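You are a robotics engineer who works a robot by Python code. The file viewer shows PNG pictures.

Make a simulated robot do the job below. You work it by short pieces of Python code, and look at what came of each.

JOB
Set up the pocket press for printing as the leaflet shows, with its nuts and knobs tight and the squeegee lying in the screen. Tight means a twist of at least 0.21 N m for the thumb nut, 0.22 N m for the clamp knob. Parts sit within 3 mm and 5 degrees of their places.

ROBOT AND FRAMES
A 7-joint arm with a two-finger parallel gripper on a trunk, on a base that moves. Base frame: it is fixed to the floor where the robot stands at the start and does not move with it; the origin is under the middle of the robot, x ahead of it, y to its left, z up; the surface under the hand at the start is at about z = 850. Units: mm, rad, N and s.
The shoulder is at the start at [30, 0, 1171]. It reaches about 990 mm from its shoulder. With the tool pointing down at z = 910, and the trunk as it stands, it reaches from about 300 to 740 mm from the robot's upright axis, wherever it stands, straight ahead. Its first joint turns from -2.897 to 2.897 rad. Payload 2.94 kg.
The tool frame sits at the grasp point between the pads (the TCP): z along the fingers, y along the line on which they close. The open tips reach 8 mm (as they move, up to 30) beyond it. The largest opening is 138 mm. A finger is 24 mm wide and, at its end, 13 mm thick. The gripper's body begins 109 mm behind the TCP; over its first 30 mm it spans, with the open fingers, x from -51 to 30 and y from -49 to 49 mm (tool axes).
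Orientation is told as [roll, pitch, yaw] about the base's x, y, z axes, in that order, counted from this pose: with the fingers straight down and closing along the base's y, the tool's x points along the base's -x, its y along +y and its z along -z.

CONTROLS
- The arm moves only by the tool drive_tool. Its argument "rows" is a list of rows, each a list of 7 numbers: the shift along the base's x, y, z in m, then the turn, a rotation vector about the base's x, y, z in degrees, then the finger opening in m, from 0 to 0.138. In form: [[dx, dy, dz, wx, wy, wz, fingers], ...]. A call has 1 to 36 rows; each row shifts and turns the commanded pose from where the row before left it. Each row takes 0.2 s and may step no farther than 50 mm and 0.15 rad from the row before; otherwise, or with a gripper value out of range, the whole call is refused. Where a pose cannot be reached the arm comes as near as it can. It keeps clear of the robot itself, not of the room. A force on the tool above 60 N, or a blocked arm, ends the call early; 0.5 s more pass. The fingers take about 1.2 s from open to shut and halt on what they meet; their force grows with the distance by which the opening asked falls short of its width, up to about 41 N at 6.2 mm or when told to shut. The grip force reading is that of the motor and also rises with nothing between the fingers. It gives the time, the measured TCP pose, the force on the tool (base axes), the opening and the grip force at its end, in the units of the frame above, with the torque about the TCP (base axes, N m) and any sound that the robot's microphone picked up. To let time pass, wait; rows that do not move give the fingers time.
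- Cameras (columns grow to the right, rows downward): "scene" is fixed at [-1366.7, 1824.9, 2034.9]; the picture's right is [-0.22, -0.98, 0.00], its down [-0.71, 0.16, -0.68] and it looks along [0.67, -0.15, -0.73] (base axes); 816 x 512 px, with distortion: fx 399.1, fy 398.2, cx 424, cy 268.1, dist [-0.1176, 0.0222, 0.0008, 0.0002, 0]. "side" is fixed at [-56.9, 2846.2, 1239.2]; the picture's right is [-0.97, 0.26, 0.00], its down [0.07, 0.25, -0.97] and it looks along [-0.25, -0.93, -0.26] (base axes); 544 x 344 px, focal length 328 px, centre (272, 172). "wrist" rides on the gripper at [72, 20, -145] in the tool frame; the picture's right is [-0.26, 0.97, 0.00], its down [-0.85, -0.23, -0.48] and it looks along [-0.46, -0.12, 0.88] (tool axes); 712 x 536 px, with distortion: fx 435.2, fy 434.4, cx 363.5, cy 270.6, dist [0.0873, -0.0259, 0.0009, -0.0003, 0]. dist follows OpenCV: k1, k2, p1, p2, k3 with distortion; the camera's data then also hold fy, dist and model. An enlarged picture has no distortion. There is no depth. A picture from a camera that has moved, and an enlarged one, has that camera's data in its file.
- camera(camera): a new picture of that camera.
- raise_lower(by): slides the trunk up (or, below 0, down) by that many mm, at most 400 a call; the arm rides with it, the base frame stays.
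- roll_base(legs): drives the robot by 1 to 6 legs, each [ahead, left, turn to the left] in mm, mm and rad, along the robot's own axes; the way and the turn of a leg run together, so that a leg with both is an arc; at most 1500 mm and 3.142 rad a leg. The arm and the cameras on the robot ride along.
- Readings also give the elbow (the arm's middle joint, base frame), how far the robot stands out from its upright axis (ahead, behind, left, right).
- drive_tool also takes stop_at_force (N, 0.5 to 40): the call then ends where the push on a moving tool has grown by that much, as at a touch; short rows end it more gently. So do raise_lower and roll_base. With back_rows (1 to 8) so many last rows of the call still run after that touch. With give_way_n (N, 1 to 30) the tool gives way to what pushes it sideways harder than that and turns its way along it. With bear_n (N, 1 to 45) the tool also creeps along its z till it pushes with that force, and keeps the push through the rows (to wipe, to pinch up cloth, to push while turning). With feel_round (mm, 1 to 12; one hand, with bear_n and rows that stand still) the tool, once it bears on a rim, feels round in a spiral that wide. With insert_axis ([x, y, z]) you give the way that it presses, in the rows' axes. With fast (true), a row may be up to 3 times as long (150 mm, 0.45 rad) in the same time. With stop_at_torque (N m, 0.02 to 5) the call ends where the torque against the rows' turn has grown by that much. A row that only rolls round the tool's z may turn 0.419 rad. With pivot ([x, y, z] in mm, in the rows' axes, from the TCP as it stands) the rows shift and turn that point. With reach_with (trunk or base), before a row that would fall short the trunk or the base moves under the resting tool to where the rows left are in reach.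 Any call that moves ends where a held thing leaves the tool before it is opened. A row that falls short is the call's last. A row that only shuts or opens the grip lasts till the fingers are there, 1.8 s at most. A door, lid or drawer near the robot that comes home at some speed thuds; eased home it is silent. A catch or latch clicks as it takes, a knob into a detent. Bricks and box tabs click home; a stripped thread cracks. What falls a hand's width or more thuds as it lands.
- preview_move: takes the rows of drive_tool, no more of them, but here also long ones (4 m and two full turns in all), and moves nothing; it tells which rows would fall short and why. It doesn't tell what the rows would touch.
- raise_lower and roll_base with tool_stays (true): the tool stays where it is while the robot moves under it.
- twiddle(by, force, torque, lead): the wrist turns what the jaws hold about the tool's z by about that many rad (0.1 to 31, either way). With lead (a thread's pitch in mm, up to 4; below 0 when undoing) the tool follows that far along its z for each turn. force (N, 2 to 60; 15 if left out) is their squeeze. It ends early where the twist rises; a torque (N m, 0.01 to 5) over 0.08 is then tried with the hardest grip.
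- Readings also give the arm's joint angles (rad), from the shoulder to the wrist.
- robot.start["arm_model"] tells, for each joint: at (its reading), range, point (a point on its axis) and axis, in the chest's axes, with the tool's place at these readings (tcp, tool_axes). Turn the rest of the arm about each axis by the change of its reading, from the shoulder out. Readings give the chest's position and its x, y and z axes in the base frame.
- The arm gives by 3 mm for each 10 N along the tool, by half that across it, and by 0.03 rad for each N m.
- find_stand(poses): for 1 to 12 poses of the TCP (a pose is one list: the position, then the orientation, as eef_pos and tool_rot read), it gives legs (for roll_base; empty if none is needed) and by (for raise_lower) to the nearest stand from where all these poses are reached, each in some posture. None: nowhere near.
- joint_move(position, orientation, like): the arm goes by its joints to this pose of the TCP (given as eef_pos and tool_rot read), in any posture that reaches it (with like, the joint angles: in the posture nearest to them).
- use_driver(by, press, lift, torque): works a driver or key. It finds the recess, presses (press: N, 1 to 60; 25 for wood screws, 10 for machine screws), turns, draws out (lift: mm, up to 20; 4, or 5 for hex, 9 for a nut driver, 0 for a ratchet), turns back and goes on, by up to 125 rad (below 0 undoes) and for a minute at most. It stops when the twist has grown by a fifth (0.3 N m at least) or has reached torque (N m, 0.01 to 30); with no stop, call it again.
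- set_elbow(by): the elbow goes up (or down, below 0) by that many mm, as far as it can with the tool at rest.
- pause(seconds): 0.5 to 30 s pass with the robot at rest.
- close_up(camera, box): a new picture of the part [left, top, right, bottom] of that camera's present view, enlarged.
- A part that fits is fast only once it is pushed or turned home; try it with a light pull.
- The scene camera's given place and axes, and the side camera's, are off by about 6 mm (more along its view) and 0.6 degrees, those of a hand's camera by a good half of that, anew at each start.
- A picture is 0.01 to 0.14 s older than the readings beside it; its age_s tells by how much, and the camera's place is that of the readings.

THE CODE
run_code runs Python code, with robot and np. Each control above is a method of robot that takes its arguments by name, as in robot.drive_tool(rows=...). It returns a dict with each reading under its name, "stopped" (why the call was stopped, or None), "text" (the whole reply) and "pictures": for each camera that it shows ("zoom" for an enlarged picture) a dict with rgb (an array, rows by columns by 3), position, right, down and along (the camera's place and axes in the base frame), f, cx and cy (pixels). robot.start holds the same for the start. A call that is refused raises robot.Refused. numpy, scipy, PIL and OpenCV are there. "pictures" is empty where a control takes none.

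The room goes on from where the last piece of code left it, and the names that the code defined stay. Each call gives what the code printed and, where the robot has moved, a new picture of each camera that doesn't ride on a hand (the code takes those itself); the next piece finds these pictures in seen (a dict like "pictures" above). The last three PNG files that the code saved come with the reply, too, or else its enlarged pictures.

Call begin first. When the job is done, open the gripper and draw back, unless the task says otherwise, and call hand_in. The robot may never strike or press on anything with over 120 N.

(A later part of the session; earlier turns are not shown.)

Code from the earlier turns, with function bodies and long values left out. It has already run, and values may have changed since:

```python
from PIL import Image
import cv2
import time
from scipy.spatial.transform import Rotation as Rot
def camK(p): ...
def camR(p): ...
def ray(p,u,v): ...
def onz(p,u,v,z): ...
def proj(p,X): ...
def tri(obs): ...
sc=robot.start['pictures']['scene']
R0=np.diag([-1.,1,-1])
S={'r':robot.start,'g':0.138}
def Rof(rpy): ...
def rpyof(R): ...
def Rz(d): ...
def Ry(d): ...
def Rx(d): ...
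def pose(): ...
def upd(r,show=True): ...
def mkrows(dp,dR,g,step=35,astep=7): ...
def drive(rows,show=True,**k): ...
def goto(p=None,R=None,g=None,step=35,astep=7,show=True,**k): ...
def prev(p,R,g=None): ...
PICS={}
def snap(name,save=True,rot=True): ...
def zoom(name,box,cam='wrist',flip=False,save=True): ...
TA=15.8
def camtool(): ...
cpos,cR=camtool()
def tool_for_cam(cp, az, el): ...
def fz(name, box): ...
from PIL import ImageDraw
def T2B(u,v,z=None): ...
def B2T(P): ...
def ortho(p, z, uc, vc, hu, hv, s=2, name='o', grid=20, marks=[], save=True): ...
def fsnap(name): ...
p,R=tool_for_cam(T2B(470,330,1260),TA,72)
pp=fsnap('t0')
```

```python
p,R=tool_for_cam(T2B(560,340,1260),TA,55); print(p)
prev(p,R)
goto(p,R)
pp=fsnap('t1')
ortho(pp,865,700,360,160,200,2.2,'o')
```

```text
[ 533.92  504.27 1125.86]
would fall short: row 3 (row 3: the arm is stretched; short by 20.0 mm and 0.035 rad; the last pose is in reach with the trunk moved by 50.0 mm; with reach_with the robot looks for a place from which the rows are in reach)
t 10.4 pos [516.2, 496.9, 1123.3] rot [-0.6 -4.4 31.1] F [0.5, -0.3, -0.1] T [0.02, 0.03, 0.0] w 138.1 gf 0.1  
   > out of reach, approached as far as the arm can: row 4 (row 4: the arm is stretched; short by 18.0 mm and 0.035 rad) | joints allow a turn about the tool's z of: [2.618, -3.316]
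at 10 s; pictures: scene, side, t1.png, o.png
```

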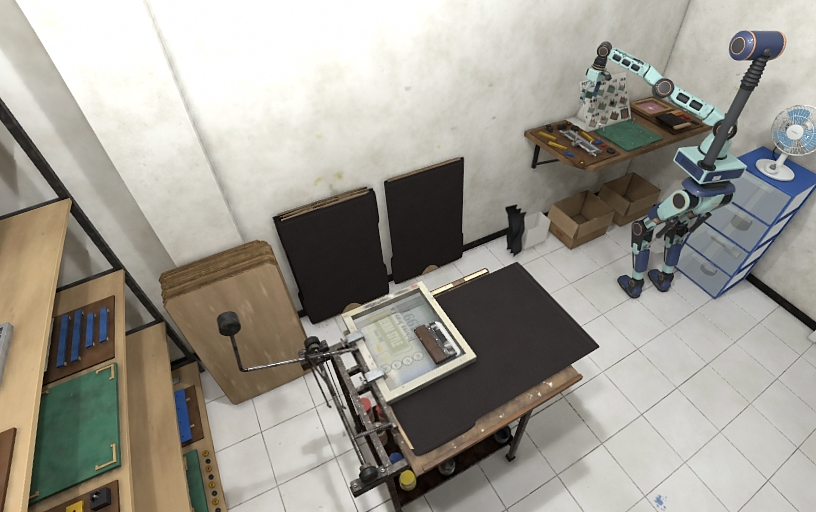

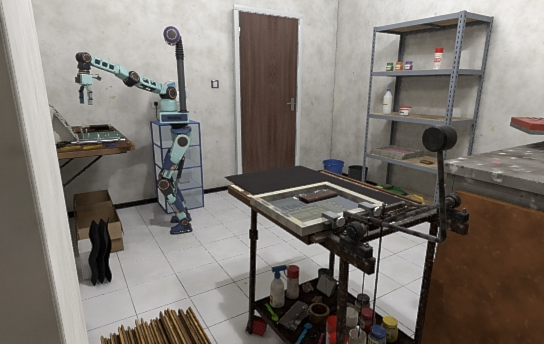

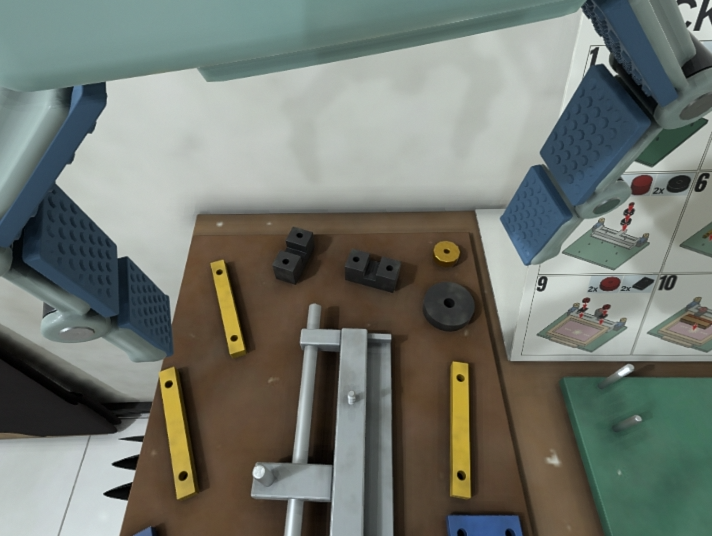

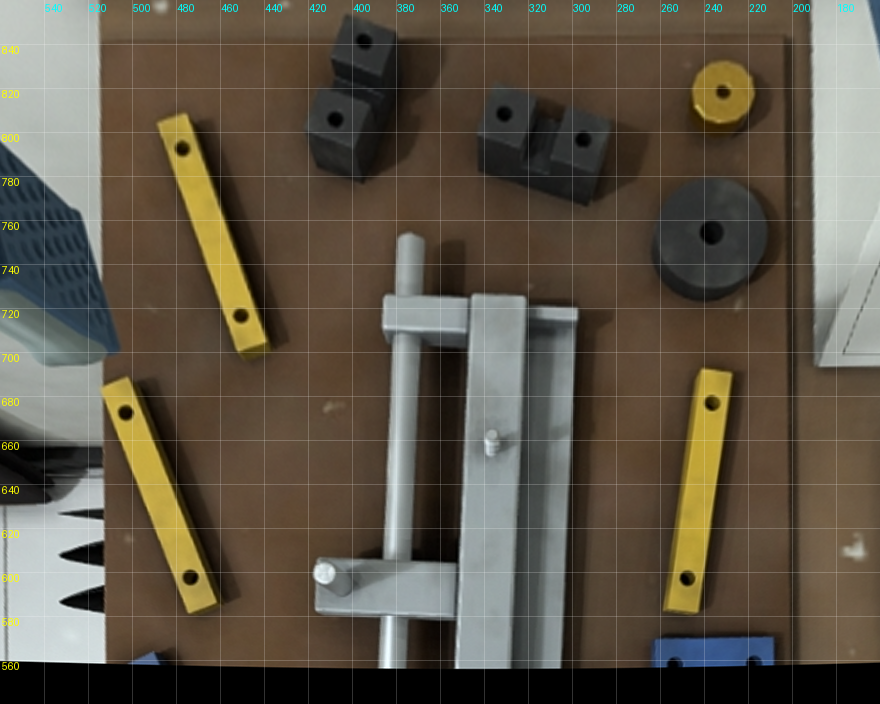

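```python
p,R=tool_for_cam(T2B(430,100,1290),TA,62); goto(p,R)
p,R=tool_for_cam(T2B(480,-430,1290),TA,66); print(p)
prev(p,R)
goto(p,R)
pp=fsnap('r0')
ortho(pp,870,620,-450,230,220,2,'o')
```

```text
t 12.8 pos [459.6, 234.9, 1143.8] rot [ 0.  -0.2 30.9] F [0.6, 0.1, 0.1] T [-0.03, 0.01, 0.0] w 138.1 gf 0.1  
   > joints allow a turn about the tool's z of: [3.142, -3.84]
[ 640.36 -265.84 1140.95]
would fall short: row 12 (row 12: the arm is stretched; short by 16.0 mm and 0.0 rad; the last pose is in reach with the trunk moved by 50.0 mm; with reach_with the robot looks for a place from which the rows are in reach)
t 16.7 pos [633.9, -253.0, 1143.3] rot [ 0.8  4.4 30.9] F [-0.1, 0.1, 0.2] T [-0.02, 0.03, -0.02] w 138.1 gf 0.1  
   > out of reach, approached as far as the arm can: row 16 (row 16: the arm is stretched; short by 16.0 mm and 0.0 rad) | joints allow a turn about the tool's z of: [3.84, -2.094]
at 17 s; pictures: scene, side, r0.png, o.png
```

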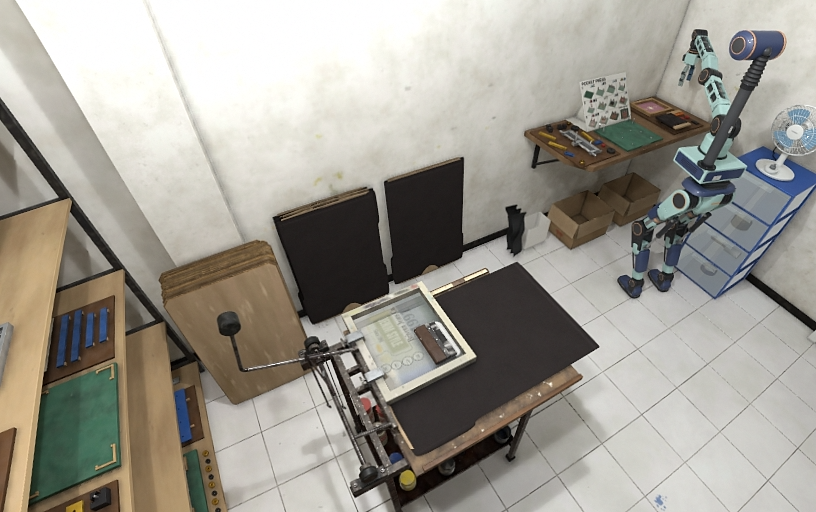

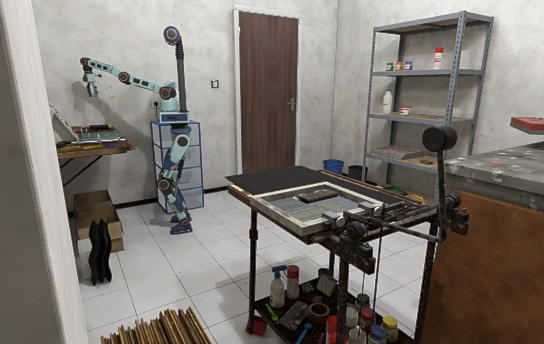

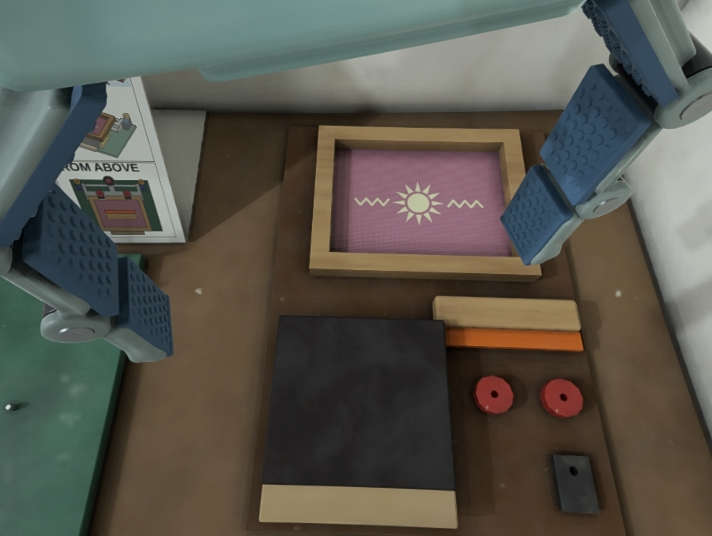

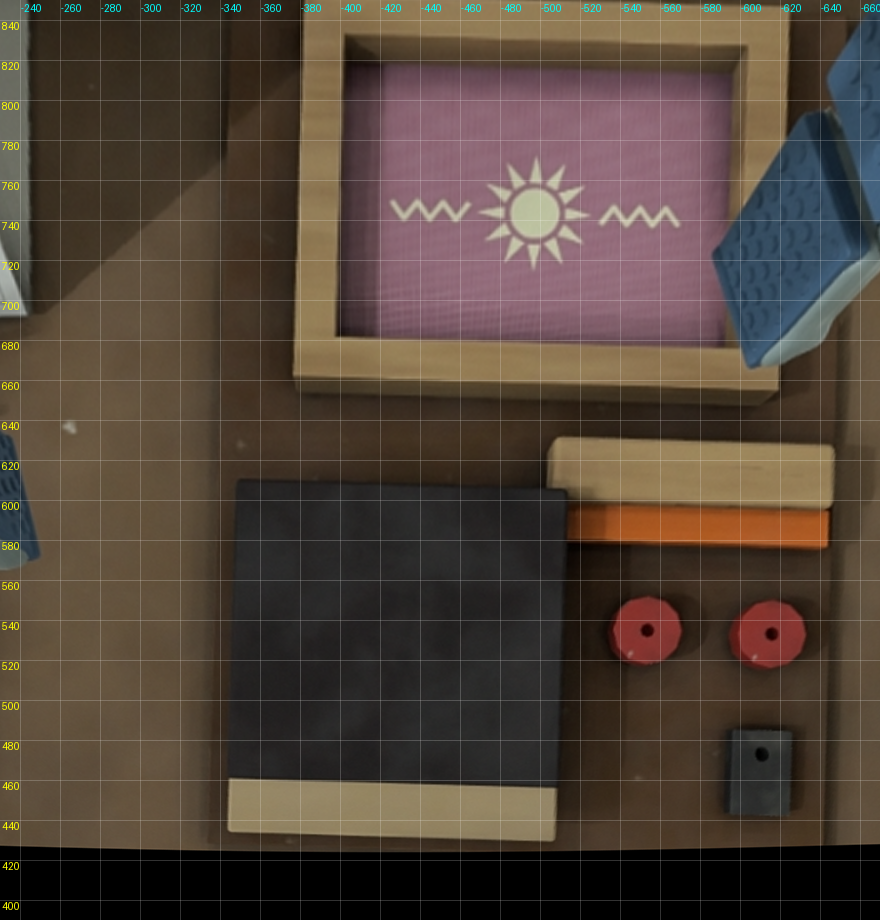

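```python
for n in ['l0','l1','l2','b0','t0','t1','r0']:
    p=PICS[n];P,R=p['tcp']
    print(n,R.T@(np.array(p['position'])-P), Rot.from_matrix((R.T@camR(p).T)@cR.T).as_rotvec(degrees=True))
r=robot.camera(camera='wrist'); print(r.keys()); print(r['text'])
print(S['r']['text'])
zoom('z1',[630,90,720,146],cam='scene'); zoom('z2',[40,110,140,173],cam='side'); zoom('z3',[40,20,260,250],cam='side')
```

```text
l0 [  72.11   18.85 -145.06] [ 0.02 -0.01 -0.07]
l1 [  72.3    19.34 -144.82] [ 0.18 -0.06 -0.06]
l2 [  71.84   19.11 -145.71] [ 0.08  0.12 -0.07]
b0 [  72.25   18.59 -145.36] [ 0.08 -0.11 -0.01]
t0 [  74.3    19.13 -144.67] [0.02 0.   0.02]
t1 [  72.53   19.48 -144.75] [0.06 0.08 0.08]
r0 [  70.6    20.28 -144.63] [0.12 0.11 0.04]
dict_keys(['stopped', 'text', 'taken', 'pictures'])
taken
time: 16.7
eef_pos: [633.9, -253.0, 1143.3]
tool_rot: [0.014, 0.077, 0.54]
wrist_force: [-0.1, 0.1, 0.2]
ft_torque: [-0.02, 0.03, -0.02]
gripper_width: 138.1
gripper_force: 0.1
joint angles: [0.389, 1.162, 0.248, 0.129, -0.291, 1.911, -0.915]
elbow: [349.5, -121.5, 1283.4]
out of reach, approached as far as the arm can: row 16 (row 16: the arm is stretched; short by 16.0 mm and 0.0 rad)
joints allow a turn about the tool's z of: [3.84, -2.094]
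trunk travel left (down, up): [-391.0, 62.0]
robot x, y, heading: [0.0, -1.3, -0.003]
stands out: [703.0, 283.0, 283.0, 333.0]
chest position: [0.0, -1.2, 1171.8]
chest axes: [[1.0, 0.0, -0.0001], [0.0, 1.0, 0.0], [0.0001, 0.0, 1.0]]
at 17 s; pictures: z1.png, z2.png, z3.png
```

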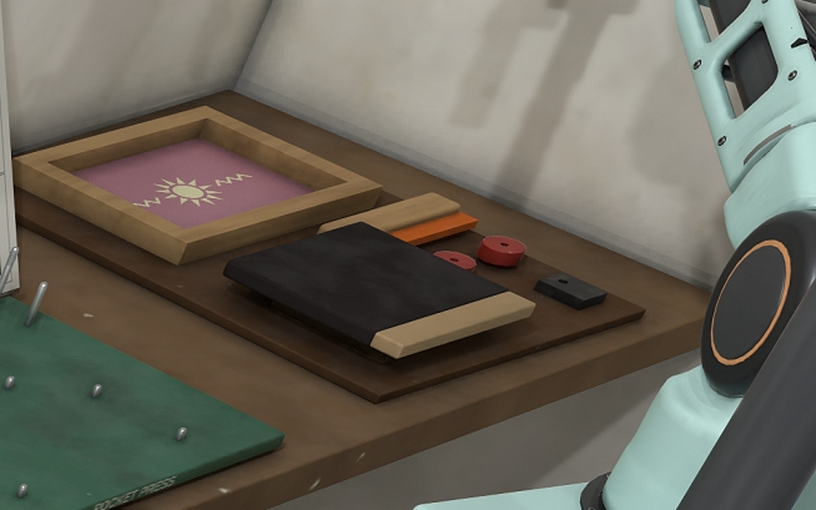

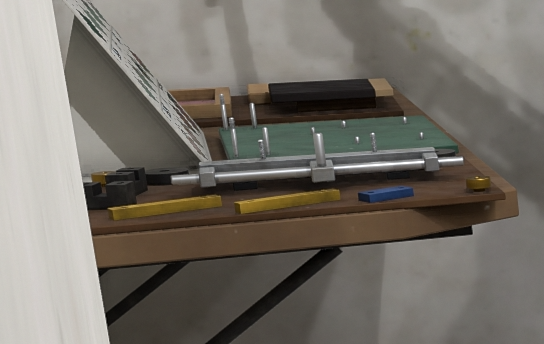

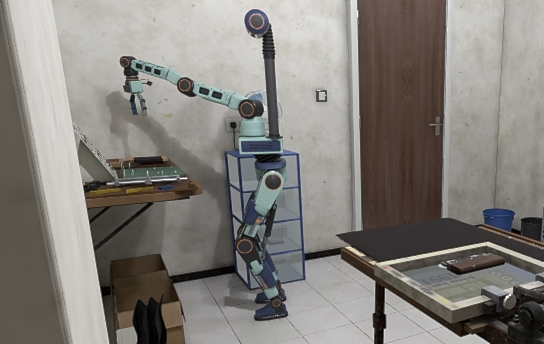

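```python
z=zoom('z1',[540,130,816,310],cam='scene')
z2=zoom('z2',[60,100,220,290],cam='side')
for n,uv,zz in [('box1',(571,248),0),('box1b',(607,233),0),('box2',(621,226),0),('box2b',(652,210),0),('cab',(678,268),0),('cab2',(715,297),0),('cab3',(747,278),0),('toeL',(618,280),0),('heelL',(638,296),0),('toeR',(648,275),0),('heelR',(667,291),0)]:
    print(n,B2T(onz(sc,*uv,zz)))
```

```text
box1 [527.97 157.99   0.  ]
box1b [ 520.13 -221.39    0.  ]
box2 [ 526.85 -391.96    0.  ]
box2b [ 547.19 -809.56   -0.  ]
cab [ -15.92 -422.3     0.  ]
cab2 [-335.53 -431.29    0.  ]
cab3 [-351.34 -834.02    0.  ]
toeL [123.11  81.93  -0.  ]
heelL [-49.91  67.53  -0.  ]
toeR [  49.16 -154.95    0.  ]
heelR [-122.3  -156.79    0.  ]
at 17 s; pictures: z1.png, z2.png
```

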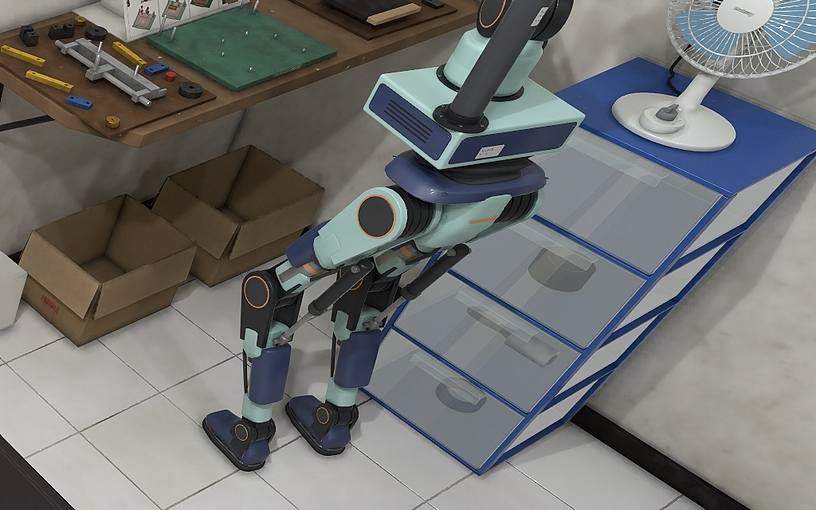

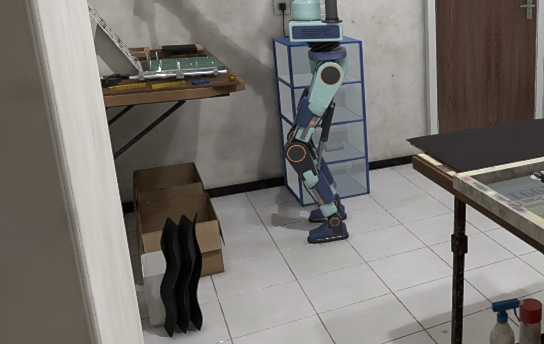

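```python
def lookat(tgt,az,el,dist,roll=0,off=8):
    # camera at distance from target (table coords), az rel. to table, roll about the view axis
    a=np.radians(az+TA);e=np.radians(el)
    al=np.array([np.cos(a)*np.cos(e),np.sin(a)*np.cos(e),-np.sin(e)])
    cp=T2B(*tgt)-al*dist
    ri=np.array([-np.sin(a),np.cos(a),0]); dn=np.cross(al,ri)
    C=np.stack([ri,dn,al],1)@Rz(roll)@Rx(-off); R=C@cR.T
    return cp-R@cpos,R
views=[((690,-25,880),0,55,380,0),((690,-25,880),-30,55,360,0),((690,-25,880),30,55,360,0),((680,-25,880),0,62,380,50),((680,-25,880),0,62,380,-50),
       ((690,-25,890),0,50,350,-90),((690,-25,890),0,55,380,90),((660,-25,870),0,75,350,0),((690,-25,880),0,40,330,0)]
for v in views:
    p,R=lookat(*v); print(B2T(p),np.degrees(rpyof(R)),R[:,2])
```

```text
[ 580.87  -25.16 1071.11] [ -3.97 -14.03  31.46] [ 0.24  0.07 -0.97]
[ 605.35   23.69 1054.73] [ -3.97 -14.03   1.46] [ 0.24 -0.06 -0.97]
[ 605.5   -73.96 1054.73] [ -3.97 -14.03  61.46] [ 0.18  0.18 -0.97]
[ 588.49  -40.59 1079.54] [ 20.7   -3.97 -15.91] [ 0.16  0.32 -0.93]
[ 588.7    -9.61 1079.65] [-20.13   6.83  75.93] [ 0.31 -0.19 -0.93]
[ 568.54   -4.78 1034.99] [-37.55  25.25 104.78] [ 0.68 -0.17 -0.72]
[ 564.18  -45.22 1069.42] [ 39.23   7.24 -49.92] [ 0.42  0.48 -0.77]
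[ 630.58  -25.16 1057.93] [ 1.35  5.26 31.04] [-0.09 -0.03 -1.  ]
[ 573.43  -25.16 1004.21] [ -8.52 -28.42  33.12] [ 0.48  0.13 -0.87]
at 17 s; pictures: none, as the robot has not moved
```

```python
goto(T2B(520,-100,1130),Rz(31)@R0)
order=[8,0,1,3,6,3,7,2,4,5,4,0]
CAL=[]
for i,k in enumerate(order):
    p,R=lookat(*views[k])
    if i in (5,10,11): p=p+T2B(-50,30*(1 if i==5 else -1),30)
    goto(p,R)
    CAL.append(snap('c%d'%i,save=False))
m=np.vstack([np.hstack([cv2.resize(c['rgb'],(356,268)) for c in CAL[j*4:j*4+4]]) for j in range(3)])
Image.fromarray(m).save('m.png')
```

```text
t 19.5 pos [529.4, 47.6, 1129.9] rot [-0.4  0.2 31.1] F [0.9, 0.0, 0.3] T [0.01, 0.04, 0.0] w 138.1 gf 0.2  
   > joints allow a turn about the tool's z of: [3.491, -3.316]
t 21.1 pos [556.9, 131.6, 1005.5] rot [ -8.1 -28.5  33.2] F [-0.6, 0.0, 0.1] T [0.0, 0.01, -0.03] w 138.1 gf 0.1  
   > joints allow a turn about the tool's z of: [4.363, -3.84]
t 22.1 pos [566.3, 133.7, 1071.1] rot [ -3.8 -13.9  31.1] F [-0.1, -0.3, 0.0] T [0.02, 0.0, 0.0] w 138.1 gf 0.0  
   > joints allow a turn about the tool's z of: [4.014, -3.491]
t 24.0 pos [574.9, 187.4, 1053.0] rot [ -4.1 -14.2   1.7] F [-0.1, -0.4, 0.6] T [-0.01, 0.05, 0.02] w 138.1 gf 0.0  
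   > joints allow a turn about the tool's z of: [3.316, -4.014]
t 25.6 pos [577.4, 120.8, 1081.2] rot [ 20.5  -3.7 -16.1] F [-0.1, -0.3, 0.7] T [0.03, -0.01, 0.01] w 138.1 gf 0.0  
   > joints allow a turn about the tool's z of: [3.142, -4.189]
t 27.2 pos [556.3, 111.6, 1067.7] rot [ 39.5   7.2 -50. ] F [-0.9, 0.1, -0.4] T [-0.01, 0.03, 0.02] w 138.1 gf 0.0  
   > joints allow a turn about the tool's z of: [2.967, -4.887]
t 28.8 pos [519.9, 135.3, 1109.7] rot [ 20.5  -4.4 -15.8] F [-0.2, -0.7, -0.5] T [-0.01, -0.01, 0.0] w 138.1 gf 0.1  
   > joints allow a turn about the tool's z of: [2.967, -4.363]
t 30.9 pos [612.8, 147.2, 1057.5] rot [ 1.8  5.7 31.2] F [-0.3, -0.3, 0.0] T [0.01, -0.01, -0.01] w 138.1 gf 0.0  
   > joints allow a turn about the tool's z of: [3.491, -3.142]
t 32.6 pos [604.3, 94.4, 1055.5] rot [ -4.4 -14.3  61.7] F [0.5, -0.2, 0.9] T [0.01, 0.04, -0.01] w 138.1 gf 0.1  
   > joints allow a turn about the tool's z of: [4.538, -2.793]
t 34.0 pos [567.2, 150.4, 1078.7] rot [-20.3   7.2  75.6] F [-0.1, -0.8, -0.5] T [-0.03, -0.01, 0.01] w 138.1 gf 0.0  
   > joints allow a turn about the tool's z of: [4.712, -2.793]
t 35.6 pos [548.9, 151.2, 1034.0] rot [-37.2  25.2 104.8] F [-0.2, -0.4, 0.5] T [0.0, -0.01, 0.01] w 138.1 gf 0.1  
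   > joints allow a turn about the tool's z of: [2.967, -2.967]
t 37.2 pos [530.6, 109.5, 1110.7] rot [-20.3   6.4  75.9] F [-0.5, 1.2, -0.5] T [0.02, -0.01, 0.01] w 138.1 gf 0.1  
   > joints allow a turn about the tool's z of: [3.84, -2.793]
t 39.2 pos [526.3, 90.4, 1100.4] rot [ -4.  -13.8  31.4] F [0.0, -0.2, -0.8] T [-0.05, 0.02, -0.02] w 138.1 gf 0.1  
   > joints allow a turn about the tool's z of: [3.491, -3.491]
at 39 s; pictures: scene, side, m.png
```

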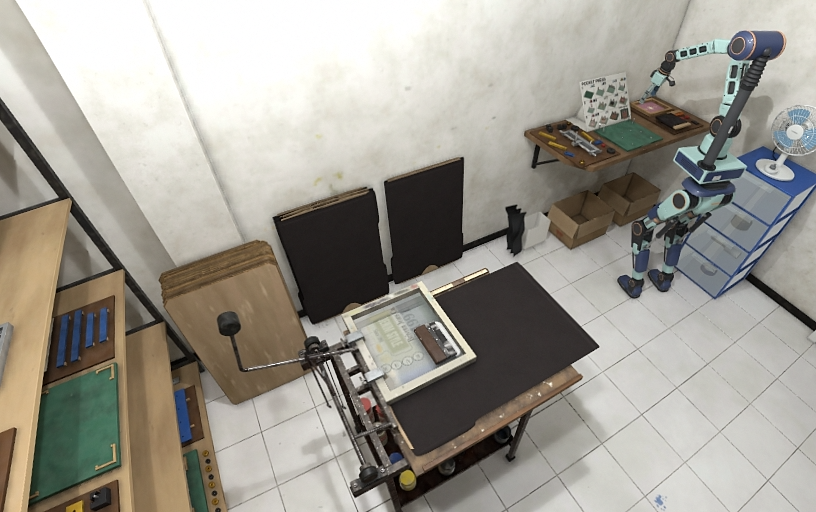

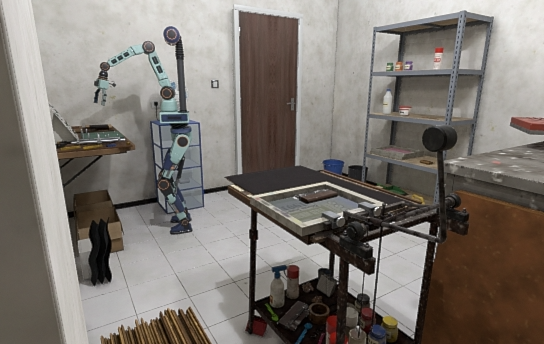

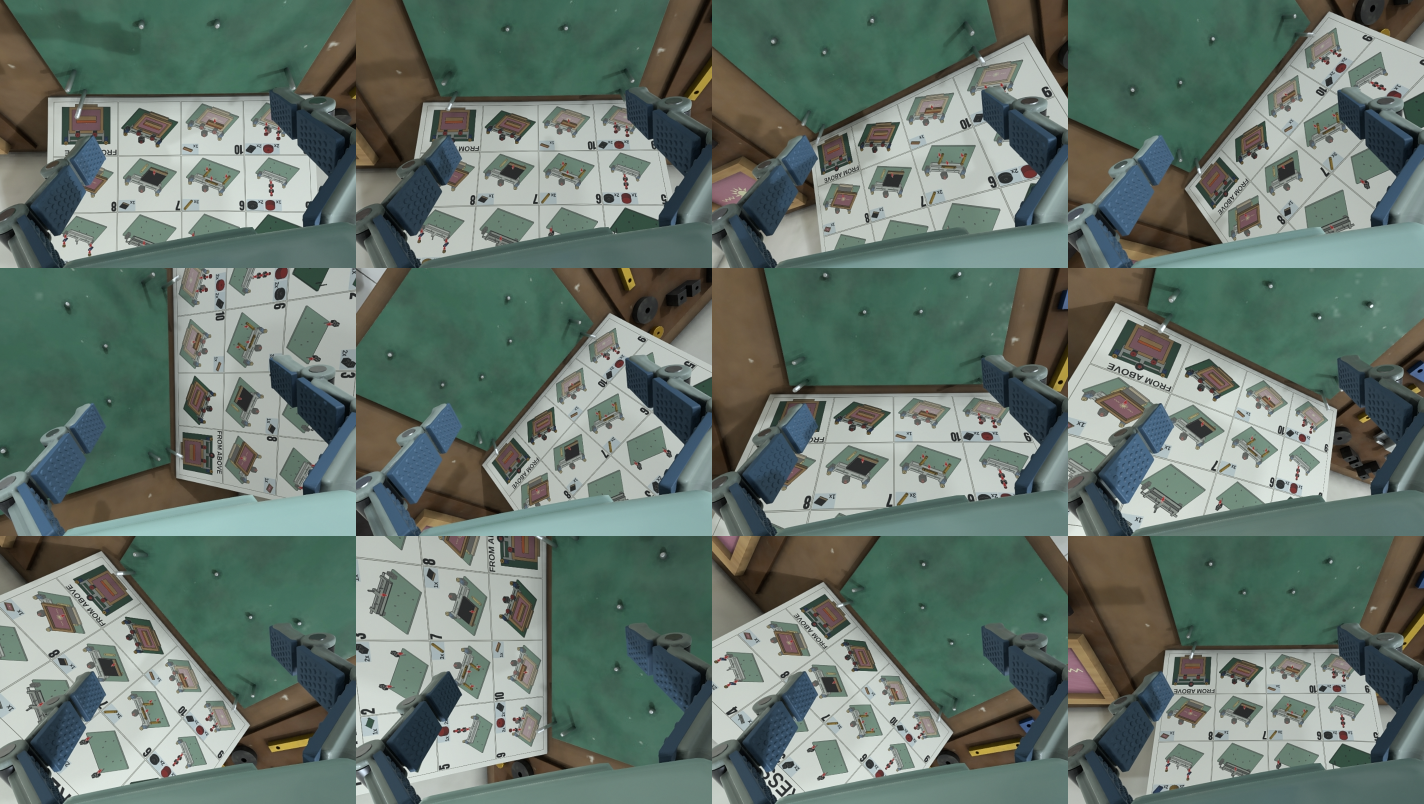

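```python
from scipy.optimize import least_squares
from scipy.sparse import lil_matrix
t0=time.time()
VW=CAL+[PICS[n] for n in ['l0','l1','b0']]
mask=np.full((536,712),255,np.uint8)
cv2.fillPoly(mask,[np.array([[0,400],[70,315],[180,260],[222,315],[170,410],[135,500],[515,445],[600,440],[590,300],[530,250],[530,165],[680,185],[712,230],[712,536],[0,536]])],0)
sift=cv2.SIFT_create(contrastThreshold=0.02,enable_precise_upscale=True) if 'enable' in (cv2.SIFT_create.__doc__ or '') else cv2.SIFT_create(contrastThreshold=0.02)
print(cv2.__version__, 'enable' in (cv2.SIFT_create.__doc__ or ''))
def feats(p,mask=mask):
    g=cv2.cvtColor(p['rgb'],cv2.COLOR_RGB2GRAY)
    k,d=sift.detectAndCompute(g,mask); return np.array([q.pt for q in k]),d
F=[feats(p) for p in VW]; print([len(f[0]) for f in F])
def rays(p,uv):
    K,d=camK(p); n=cv2.undistortPoints(np.array(uv,float).reshape(-1,1,2),K,d).reshape(-1,2)
    w=np.c_[n,np.ones(len(n))]@camR(p); return w/np.linalg.norm(w,axis=1)[:,None]
bf=cv2.BFMatcher()
par={}
def find(a):
    while par.setdefault(a,a)!=a: a=par[a]
    return a
for i in range(len(VW)):
    for j in range(i+1,len(VW)):
        ms=[m for m,n in bf.knnMatch(F[i][1],F[j][1],k=2) if m.distance<0.65*n.distance]
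        if not ms: continue
        a=rays(VW[i],[F[i][0][m.queryIdx] for m in ms]); b=rays(VW[j],[F[j][0][m.trainIdx] for m in ms])
        bl=np.array(VW[j]['position'])-VW[i]['position']
        n=np.cross(a,b); dd=np.abs(n@bl)/np.linalg.norm(n,axis=1)
        for m,e in zip(ms,dd):
            if e<8: par[find((i,m.queryIdx))]=find((j,m.trainIdx))
tr={}
for a in list(par): tr.setdefault(find(a),[]).append(a)
TR=[]
for t in tr.values():
    if len(t)>=4 and len(set(a[0] for a in t))==len(t):
        X,e=tri([(VW[i],*F[i][0][k]) for i,k in t])
        if max(e)<9 and 840<X[2]<1110: TR.append((X,t))
print(len(TR),np.mean([len(t[1]) for t in TR]),time.time()-t0)
```

```text
4.12.0 True
[773, 823, 855, 974, 945, 855, 697, 1037, 1082, 982, 998, 798, 1065, 1141, 642]
549 7.415300546448087 10.650787830352783
at 39 s; pictures: none, as the robot has not moved
```

```python
obs=np.array([(ti,i,*F[i][0][k]) for ti,(X,t) in enumerate(TR) for i,k in t])
ti=obs[:,0].astype(int);vi=obs[:,1].astype(int)
K,dist=camK(VW[0])
nrm=cv2.undistortPoints(obs[:,2:].reshape(-1,1,2).copy(),K,dist).reshape(-1,2)
def orth(M):
    u,s,vt=np.linalg.svd(M); return u@vt
C0=np.array([orth(camR(p).T) for p in VW]); P0=np.array([p['position'] for p in VW],float)
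nv=len(VW);nt=len(TR)
def unpack(x):
    he=x[:6]; dv=x[6:6+6*nv].reshape(nv,6); X=x[6+6*nv:].reshape(nt,3)
    Rh=Rot.from_rotvec(he[3:]/1000).as_matrix()
    C=Rot.from_rotvec(dv[:,3:]/1000).as_matrix()@C0@Rh
    P=P0+C0@he[:3]+dv[:,:3]
    return he,dv,X,C,P
def res(x,sp=0.5,sr=1.2):
    he,dv,X,C,P=unpack(x)
    c=np.einsum('nji,nj->ni',C[vi],X[ti]-P[vi])
    e=(c[:,:2]/c[:,2:]-nrm)*435/0.3
    n=np.linalg.norm(e,axis=1,keepdims=True)+1e-9
    e=e*np.sqrt(np.log1p(n**2/2)*2)/n
    return np.r_[e.ravel(),(dv[:,:3]/sp).ravel(),(dv[:,3:]/sr).ravel(),he[:3]/4,he[3:]/7]
x=np.r_[np.zeros(6+6*nv),np.array([t[0] for t in TR]).ravel()]
import scipy.sparse as sps, scipy.sparse.linalg as spl
def jac(x,f):
    r0=f(x); no=len(ti); rows=[];cols=[];vals=[]
    def add(cidx,rowsel,colof):
        xx=x.copy(); xx[cidx]+=1e-4; d=(f(xx)-r0)/1e-4
        rows.append(rowsel);cols.append(colof);vals.append(d[rowsel])
    allr=np.arange(len(r0))
    for k in range(6): add([k],allr,np.full(len(r0),k))
    for k in range(6):
        rs=np.r_[np.arange(2*no),2*no+(0 if k<3 else 3*nv)+np.arange(nv)*3+k%3]
        add(6+np.arange(nv)*6+k,rs,np.r_[6+np.repeat(vi,2)*6+k,6+np.arange(nv)*6+k])
    for k in range(3): add(6+6*nv+np.arange(nt)*3+k,np.arange(2*no),6+6*nv+np.repeat(ti,2)*3+k)
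    return r0,sps.csr_matrix((np.concatenate(vals),(np.concatenate(rows),np.concatenate(cols))),shape=(len(r0),len(x)))
def solve(x,f,it=40):
    lam=1e-3
    for _ in range(it):
        r0,J=jac(x,f); H=(J.T@J).tocsc(); g=J.T@r0
        while True:
            dx=-spl.spsolve(H+lam*sps.identity(len(x),format='csc'),g)
            if (f(x+dx)**2).sum()<(r0**2).sum() or lam>1e5: break
            lam*=10
        x=x+dx; lam=max(lam/10,1e-6)
    return x,H
x,H=solve(x,res)
he,dv,X,C,P=unpack(x)
print('he',he,'sd',np.sqrt(np.diag(np.linalg.inv(H.toarray()))[:6])); print(dv); print(dv.std(0))
c=np.einsum('nji,nj->ni',C[vi],X[ti]-P[vi]); e=np.linalg.norm((c[:,:2]/c[:,2:]-nrm)*435,axis=1); print(np.median(e),np.percentile(e,90))
```

```text
he [ 0.68  0.18 -5.56 -0.97 -0.38  2.  ] sd [0.24 0.24 0.8  0.52 0.58 1.33]
[[-0.52  1.06  0.13 -0.2  -0.36  1.59]
 [-0.05 -0.55 -0.34 -1.12  0.54 -0.38]
 [-0.23 -0.32 -0.21 -0.65  1.01 -0.86]
 [-0.4   1.33 -0.62 -0.55 -0.08  0.44]
 [-0.36 -0.11  0.65 -0.58 -1.09  1.12]
 [ 0.06 -0.12  0.58  0.08 -0.52 -0.19]
 [ 0.59  0.19 -0.18 -0.2   0.35  0.83]
 [ 0.07 -0.39  1.07  1.39 -0.77 -0.8 ]
 [ 0.78  0.08  0.2   1.65 -0.41 -1.43]
 [-0.63  0.03 -0.32 -0.28 -0.31  0.63]
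 [-0.08 -0.35 -0.32 -0.34  0.04 -1.42]
 [ 0.87 -0.1  -0.14  0.98 -0.95  0.47]
 [ 0.53 -0.19 -0.28 -0.82 -0.02 -0.68]
 [-0.43 -0.09  0.52  1.42  1.46  1.  ]
 [-0.1  -0.28 -0.61 -0.6   0.53 -0.45]]
[0.46 0.5  0.48 0.87 0.69 0.92]
0.1669096250526568 0.5895209860419348
at 39 s; pictures: none, as the robot has not moved
```

```python
HE=he.copy(); RH=Rot.from_rotvec(HE[3:]/1000).as_matrix()
allp=VW+[PICS[n] for n in ['l2','t0','t1','r0']]
MP=np.mean([p['tcp'][1].T@(np.array(p['position'])-p['tcp'][0]) for p in allp],0)
MR=orth(np.mean([p['tcp'][1].T@camR(p).T for p in allp],0))
print(MP,MR)
CP=MP+MR@HE[:3]; CR=MR@RH   # true camera in tool frame
print(CP)
def setpose(p,Cm,Pm):
    p['position']=np.array(Pm);p['right'],p['down'],p['along']=Cm[:,0].copy(),Cm[:,1].copy(),Cm[:,2].copy(); p['fixed']=True
    p['tool']=(Pm-Cm@CR.T@CP, Cm@CR.T)
def fix(p):
    if p.get('fixed'): return p
    Pt,Rt=p['tcp']
    Cm=orth(camR(p).T+Rt@MR); Pm=0.5*(np.array(p['position'])+Pt+Cm@MR.T@MP)
    setpose(p,Cm@RH,Pm+Cm@HE[:3]); return p
for i,p in enumerate(VW): setpose(p,C[i],P[i])
for n in ['l2','t0','t1','r0']: fix(PICS[n])
LEAF={'X':X.copy(),'D':np.array([F[t[1][0][0]][1][t[1][0][1]] for t in TR])}
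def snap(name,save=True):
    r=robot.camera(camera='wrist'); p=r['pictures']['wrist']; p['tcp']=pose(); p['raw']=orth(camR(p).T); PICS[name]=fix(p); S['last']=p
    if save: Image.fromarray(p['rgb'][::-1,::-1]).save(name+'.png')
    return p
z=robot.close_up(camera='wrist',box=[100,100,200,175])['pictures']['zoom']; print({k:v for k,v in z.items() if k!='rgb'}, z['rgb'].shape)
r=robot.camera(camera='wrist')['pictures']['wrist']; print({k:v for k,v in r.items() if k!='rgb'})
```

```text
[  72.44   19.26 -144.64] [[-0.26 -0.85 -0.46]
 [ 0.97 -0.23 -0.12]
 [-0.   -0.48  0.88]]
[  74.67   20.56 -149.61]
{'position': array([ 420.7,   60.9, 1222.4]), 'right': array([-0.27,  0.96, -0.  ]), 'down': array([0.71, 0.2 , 0.68]), 'along': array([ 0.65,  0.18, -0.74]), 'f': 3159.4, 'cx': 1864.7, 'cy': 1214.6, 'age_s': 0.023} (539, 712, 3)
{'position': array([ 420.7,   60.9, 1222.4]), 'right': array([-0.27,  0.96, -0.  ]), 'down': array([0.71, 0.2 , 0.68]), 'along': array([ 0.65,  0.18, -0.74]), 'f': 435.2, 'cx': 363.5, 'cy': 270.6, 'fy': 434.4, 'dist': array([ 0.09, -0.03,  0.  , -0.  ,  0.  ]), 'model': 'radial', 'age_s': 0.023}
at 39 s; pictures: 077_zoom.png
```

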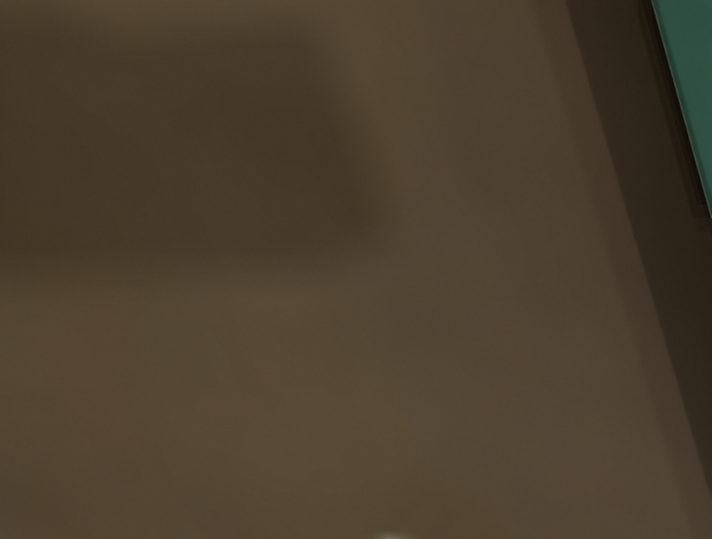

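```python
def loc(p,verbose=True,msk=None):
    uv,d=feats(p,mask if msk is None else msk)
    ms=[m for m,n in bf.knnMatch(LEAF['D'],d,k=2) if m.distance<0.75*n.distance]
    Xs=LEAF['X'][[m.queryIdx for m in ms]]; q=uv[[m.trainIdx for m in ms]]
    ok=np.linalg.norm(proj(p,Xs)-q,axis=1)<12; Xs=Xs[ok];q=q[ok]
    if len(q)<20:
        print('loc: few',len(q)); return p
    K,dd=camK(p); n=cv2.undistortPoints(q.reshape(-1,1,2).copy(),K,dd).reshape(-1,2)
    Cm=camR(p).T;Pm=p['position'].copy()
    def f(x):
        c=(Xs-Pm-x[:3])@(Rot.from_rotvec(x[3:]/1000).as_matrix()@Cm)
        e=(c[:,:2]/c[:,2:]-n)*435/0.35; nn=np.linalg.norm(e,axis=1,keepdims=True)+1e-9
        e=e*np.sqrt(np.log1p(nn**2/2)*2)/nn
        return np.r_[e.ravel(),x[:3]/0.5,x[3:]/0.9]
    s=least_squares(f,np.zeros(6)); x=s.x
    setpose(p,Rot.from_rotvec(x[3:]/1000).as_matrix()@Cm,Pm+x[:3])
    if verbose: print('loc n',len(q),'d',x)
    return p
def zbox(name,box,save=True):
    r=robot.close_up(camera='wrist',box=[float(b) for b in box]); p=r['pictures']['zoom']; L=S['last']
    for k in ('position','right','down','along','tool','fixed','tcp'): p[k]=L[k]
    PICS[name]=p
    if save: Image.fromarray(p['rgb'][::-1,::-1]).save(name+'.png')
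    return p
def zat(name,Pt,half=35,save=True):
    L=S['last']; X=T2B(*Pt); q=proj(L,X)[0]; h=max(half*435/((X-L['position'])@L['along']),20)
    w=h*712/536; h=min(h,267); w=min(w,355)
    cx=np.clip(q[0],w,712-w); cy=np.clip(q[1],h,536-h)
    return zbox(name,[cx-w,cy-h,cx+w,cy+h],save)
def fl(p,u,v):
    # pixel in flipped picture -> raw pixel
    H,W=p['rgb'].shape[:2]; return (W-1-u,H-1-v)
def fz(n,u,v,z): p=PICS[n]; return B2T(onz(p,*fl(p,u,v),z))
def ftri(*obs):
    X,e=tri([(PICS[n],*fl(PICS[n],u,v)) for n,u,v in obs]); return B2T(X),np.round(e,1)
p,R=lookat((650,-25,880),0,40,330,0,off=14); print(B2T(p))
goto(p,R); loc(snap('a0'))
zat('a0R',(655,-166,885),38); zat('a0L',(655,113,885),38)
```

```text
[ 541.87  -25.16 1018.94]
t 40.5 pos [528.4, 122.6, 1020.0] rot [-10.9 -34.2  34.7] F [0.0, 1.2, -0.4] T [-0.01, 0.01, 0.01] w 138.1 gf 0.0  
   > joints allow a turn about the tool's z of: [4.887, -4.189]
loc n 229 d [-0.55  0.77 -0.22 -1.01  0.67  1.21]
at 40 s; pictures: scene, side, a0.png, a0R.png, a0L.png
```

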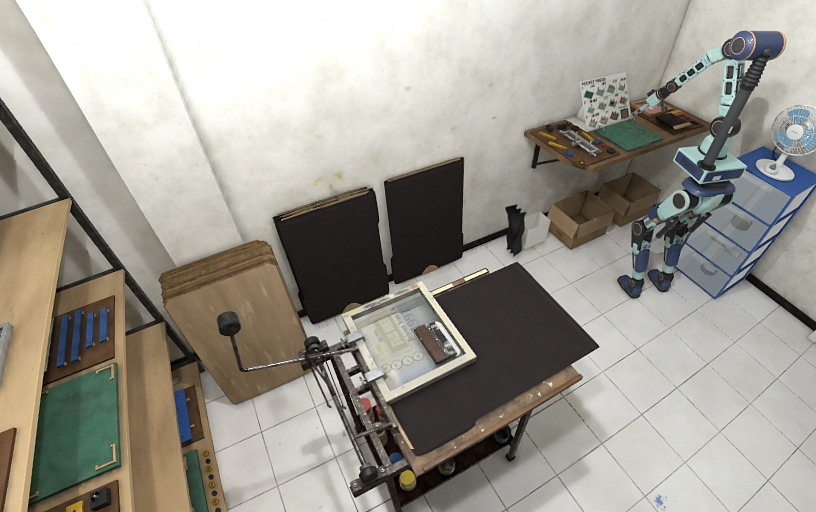

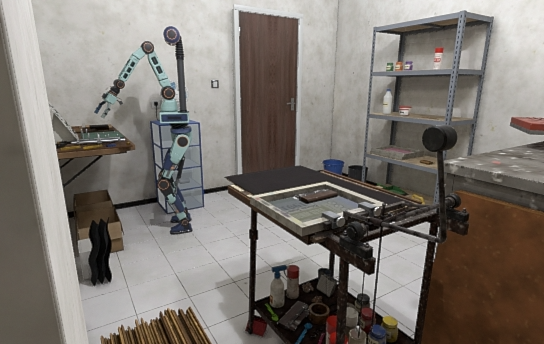

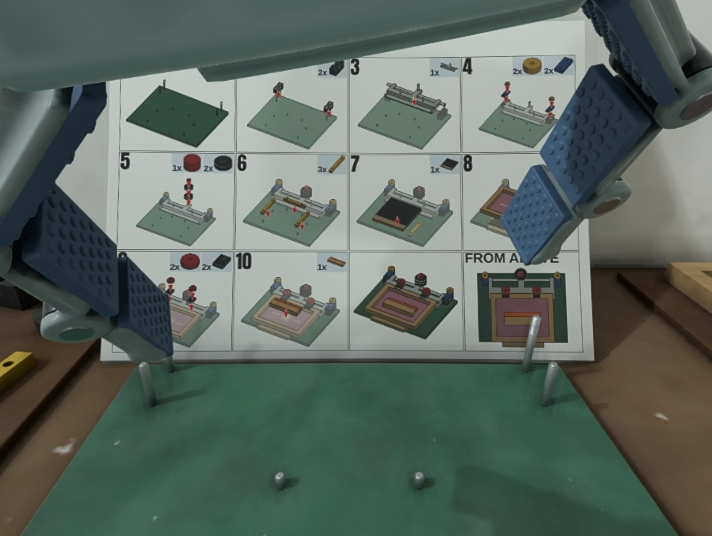

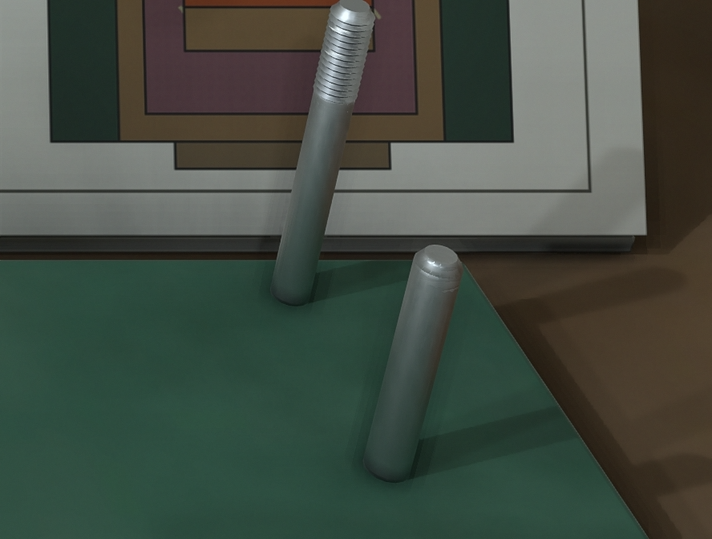

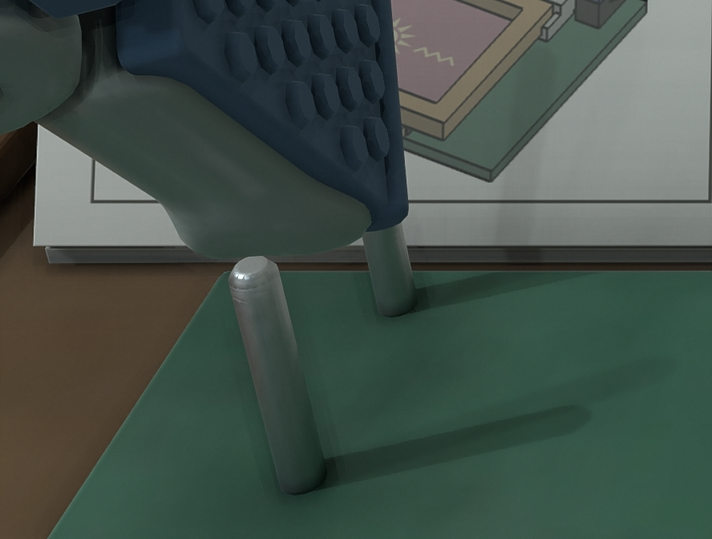

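```python
p,R=lookat((650,-110,880),0,72,300,0,off=14); print(B2T(p))
goto(p,R); loc(snap('a1',save=False)); zat('a1R',(655,-166,895),32)
p,R=lookat((650,60,880),0,72,300,0,off=14); print(B2T(p))
goto(p,R); loc(snap('a2',save=False)); zat('a2L',(655,113,895),32)
p,R=lookat((650,90,880),15,40,300,0,off=14); print(B2T(p))
goto(p,R); loc(snap('a3',save=False)); zat('a3L',(655,113,895),40)
```

```text
[ 641.2  -110.16 1026.59]
t 42.0 pos [645.1, 68.6, 1026.2] rot [-0.7 -3.2 30.8] F [0.0, -1.4, -0.1] T [0.01, 0.0, -0.04] w 138.1 gf 0.1  
   > joints allow a turn about the tool's z of: [3.84, -2.967]
loc n 170 d [ 0.7   0.49 -0.79 -0.89 -0.05  0.07]
[ 641.2    59.84 1026.59]
t 43.5 pos [601.6, 233.4, 1024.4] rot [-1.4 -3.4 31.3] F [-0.1, -0.7, 0.2] T [-0.01, -0.01, -0.04] w 138.1 gf 0.1  
   > joints allow a turn about the tool's z of: [3.491, -3.316]
loc n 179 d [ 0.26 -0.16  0.36 -0.51 -0.85 -1.43]
[567.79  67.81 999.65]
t 45.2 pos [527.6, 218.6, 1000.7] rot [-10.6 -34.3  49. ] F [0.4, -0.2, 0.0] T [0.0, 0.04, -0.02] w 138.1 gf 0.2  
   > joints allow a turn about the tool's z of: [5.061, -4.014]
loc n 155 d [ 0.18  0.29  0.24 -0.55 -0.22  0.53]
at 45 s; pictures: scene, side, a1R.png, a2L.png, a3L.png
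```

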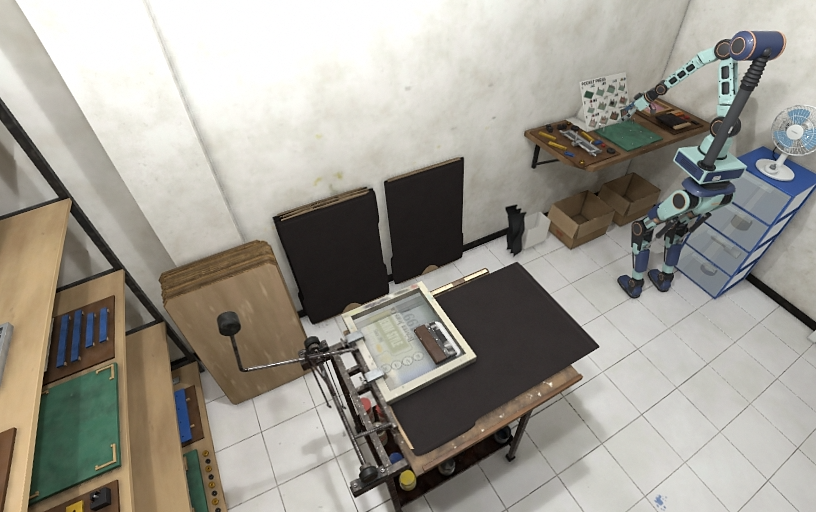

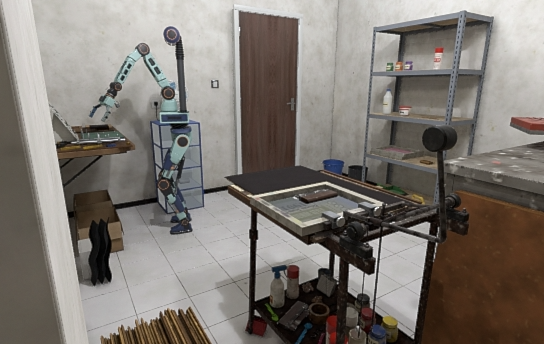

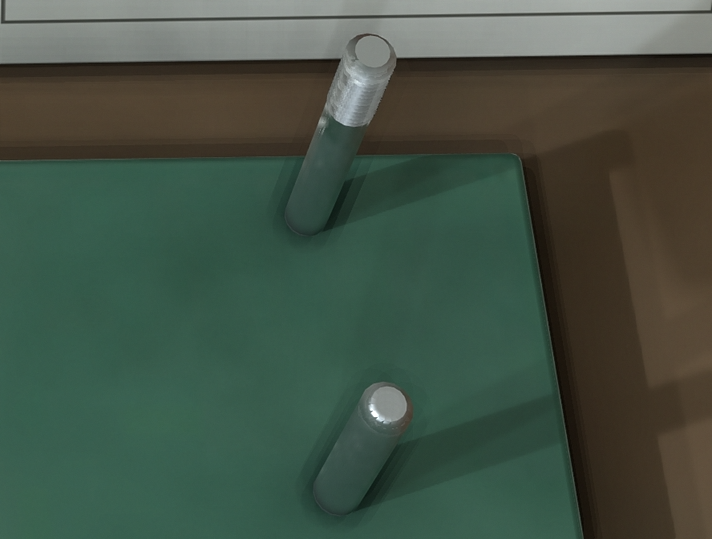

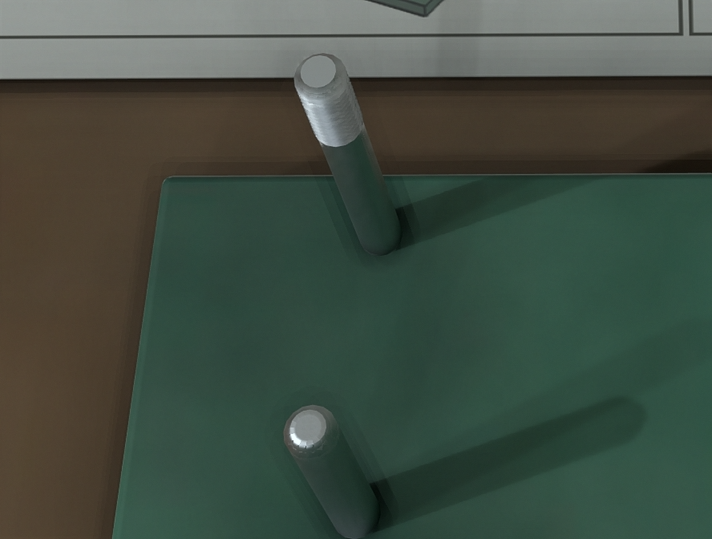

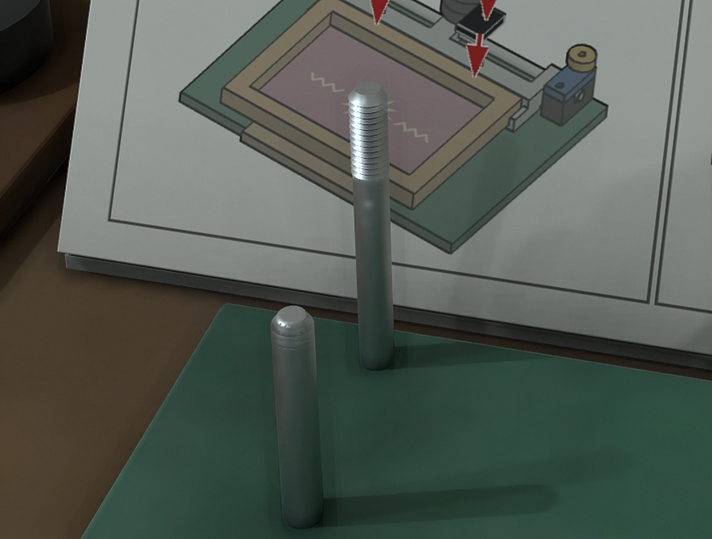

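```python
print('studR',ftri(('a0R',354,4),('a1R',372,51)))
print('pinR',ftri(('a0R',440,254),('a1R',389,404)))
print('studL',ftri(('a3L',367,89),('a2L',318,71)))
print('pinL',ftri(('a3L',292,314),('a2L',308,426),('a0L',253,265)))
print('cornerR',ftri(('a0R',465,259),('a1R',521,153)))
print('cornerL',ftri(('a3L',222,303),('a2L',163,177),('a0L',224,271)))
print('feet',ftri(('a0R',293,293),('a1R',307,216)),ftri(('a0R',388,466),('a1R',336,493)))
print(np.linalg.norm(fz('a1R',362,402,899)-fz('a1R',413,412,899)), np.linalg.norm(fz('a1R',344,52,913)-fz('a1R',396,62,913)))
```

```text
studR (array([ 672.95, -166.  ,  917.11]), array([0.3, 0.3]))
pinR (array([ 636.83, -166.37,  901.91]), array([0.7, 0.8]))
studL (array([670.53, 115.35, 916.9 ]), array([0.3, 0.4]))
pinL (array([634.42, 114.92, 901.95]), array([0.8, 0.7, 1.3]))
cornerR (array([ 681.75, -195.97,  865.6 ]), array([1. , 1.1]))
cornerL (array([678.75, 145.25, 865.27]), array([1.3, 0.4, 1.8]))
feet (array([ 672.82, -166.29,  866.15]), array([1., 1.])) (array([ 636.49, -166.26,  866.27]), array([1., 1.]))
5.743552166824362 6.025799974708743
at 45 s; pictures: none, as the robot has not moved
```

```python
TA=16.3
STUD={'R':np.array([671.48,-171.87,917.0]),'L':np.array([671.51,109.49,917.0])}
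PIN={'R':np.array([635.35,-171.92,901.9]),'L':np.array([635.40,109.38,901.9])}
def RV(yaw): return Rz(TA+yaw)@R0
def grip(g,show=True): return drive([[0,0,0,0,0,0,g]],show)
def tool2pix(p,X): 
    Pt,Rt=p['tool']; return proj(p,Pt+np.atleast_2d(X)@Rt.T)
def ftool(n,u,v,axis,val):
    p=PICS[n];Pt,Rt=p['tool']; w=Rt.T@ray(p,*fl(p,u,v)); o=Rt.T@(p['position']-Pt)
    return o+w*(val-o[axis])/w[axis]
def ztool(name,X,half=30,save=True):
    Pt,Rt=S['last']['tool']; return zat(name,B2T(Pt+Rt@np.array(X,float)),half,save)
goto(T2B(500,-30,1030),RV(0))
for g in (0.06,0.024,0.0):
    grip(g); snap('f',save=False); ztool('f%d'%(g*1000),(0,0,20),38 if g>0.03 else 25)
```

```text
t 47.2 pos [488.9, 111.1, 1031.1] rot [ 0.5 -0.1 16. ] F [0.1, -0.1, -1.1] T [0.0, 0.01, -0.03] w 138.1 gf 0.0  
   > joints allow a turn about the tool's z of: [3.84, -3.84]
t 48.4 pos [488.9, 111.3, 1031.1] rot [ 0.2 -0.1 16. ] F [0.4, 0.3, -0.3] T [-0.03, 0.0, 0.02] w 60.1 gf 0.1  
   > mean force: [-0.05, 0.1, 0.01] | joints allow a turn about the tool's z of: [3.84, -3.84]
t 49.2 pos [488.9, 111.3, 1031.1] rot [ 0.2 -0.1 16. ] F [0.6, 0.7, -0.4] T [-0.01, 0.0, 0.0] w 24.5 gf 0.0  
   > mean force: [0.11, -0.08, 0.05] | joints allow a turn about the tool's z of: [3.84, -3.84]
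t 50.0 pos [488.9, 111.3, 1031.1] rot [ 0.2 -0.1 16. ] F [0.9, 0.1, 0.1] T [0.01, 0.01, 0.03] w 0.1 gf 32.8  
   > mean force: [0.06, 0.18, -0.21] | joints allow a turn about the tool's z of: [3.84, -3.84]
at 50 s; pictures: scene, side, f60.png, f24.png, f0.png
```

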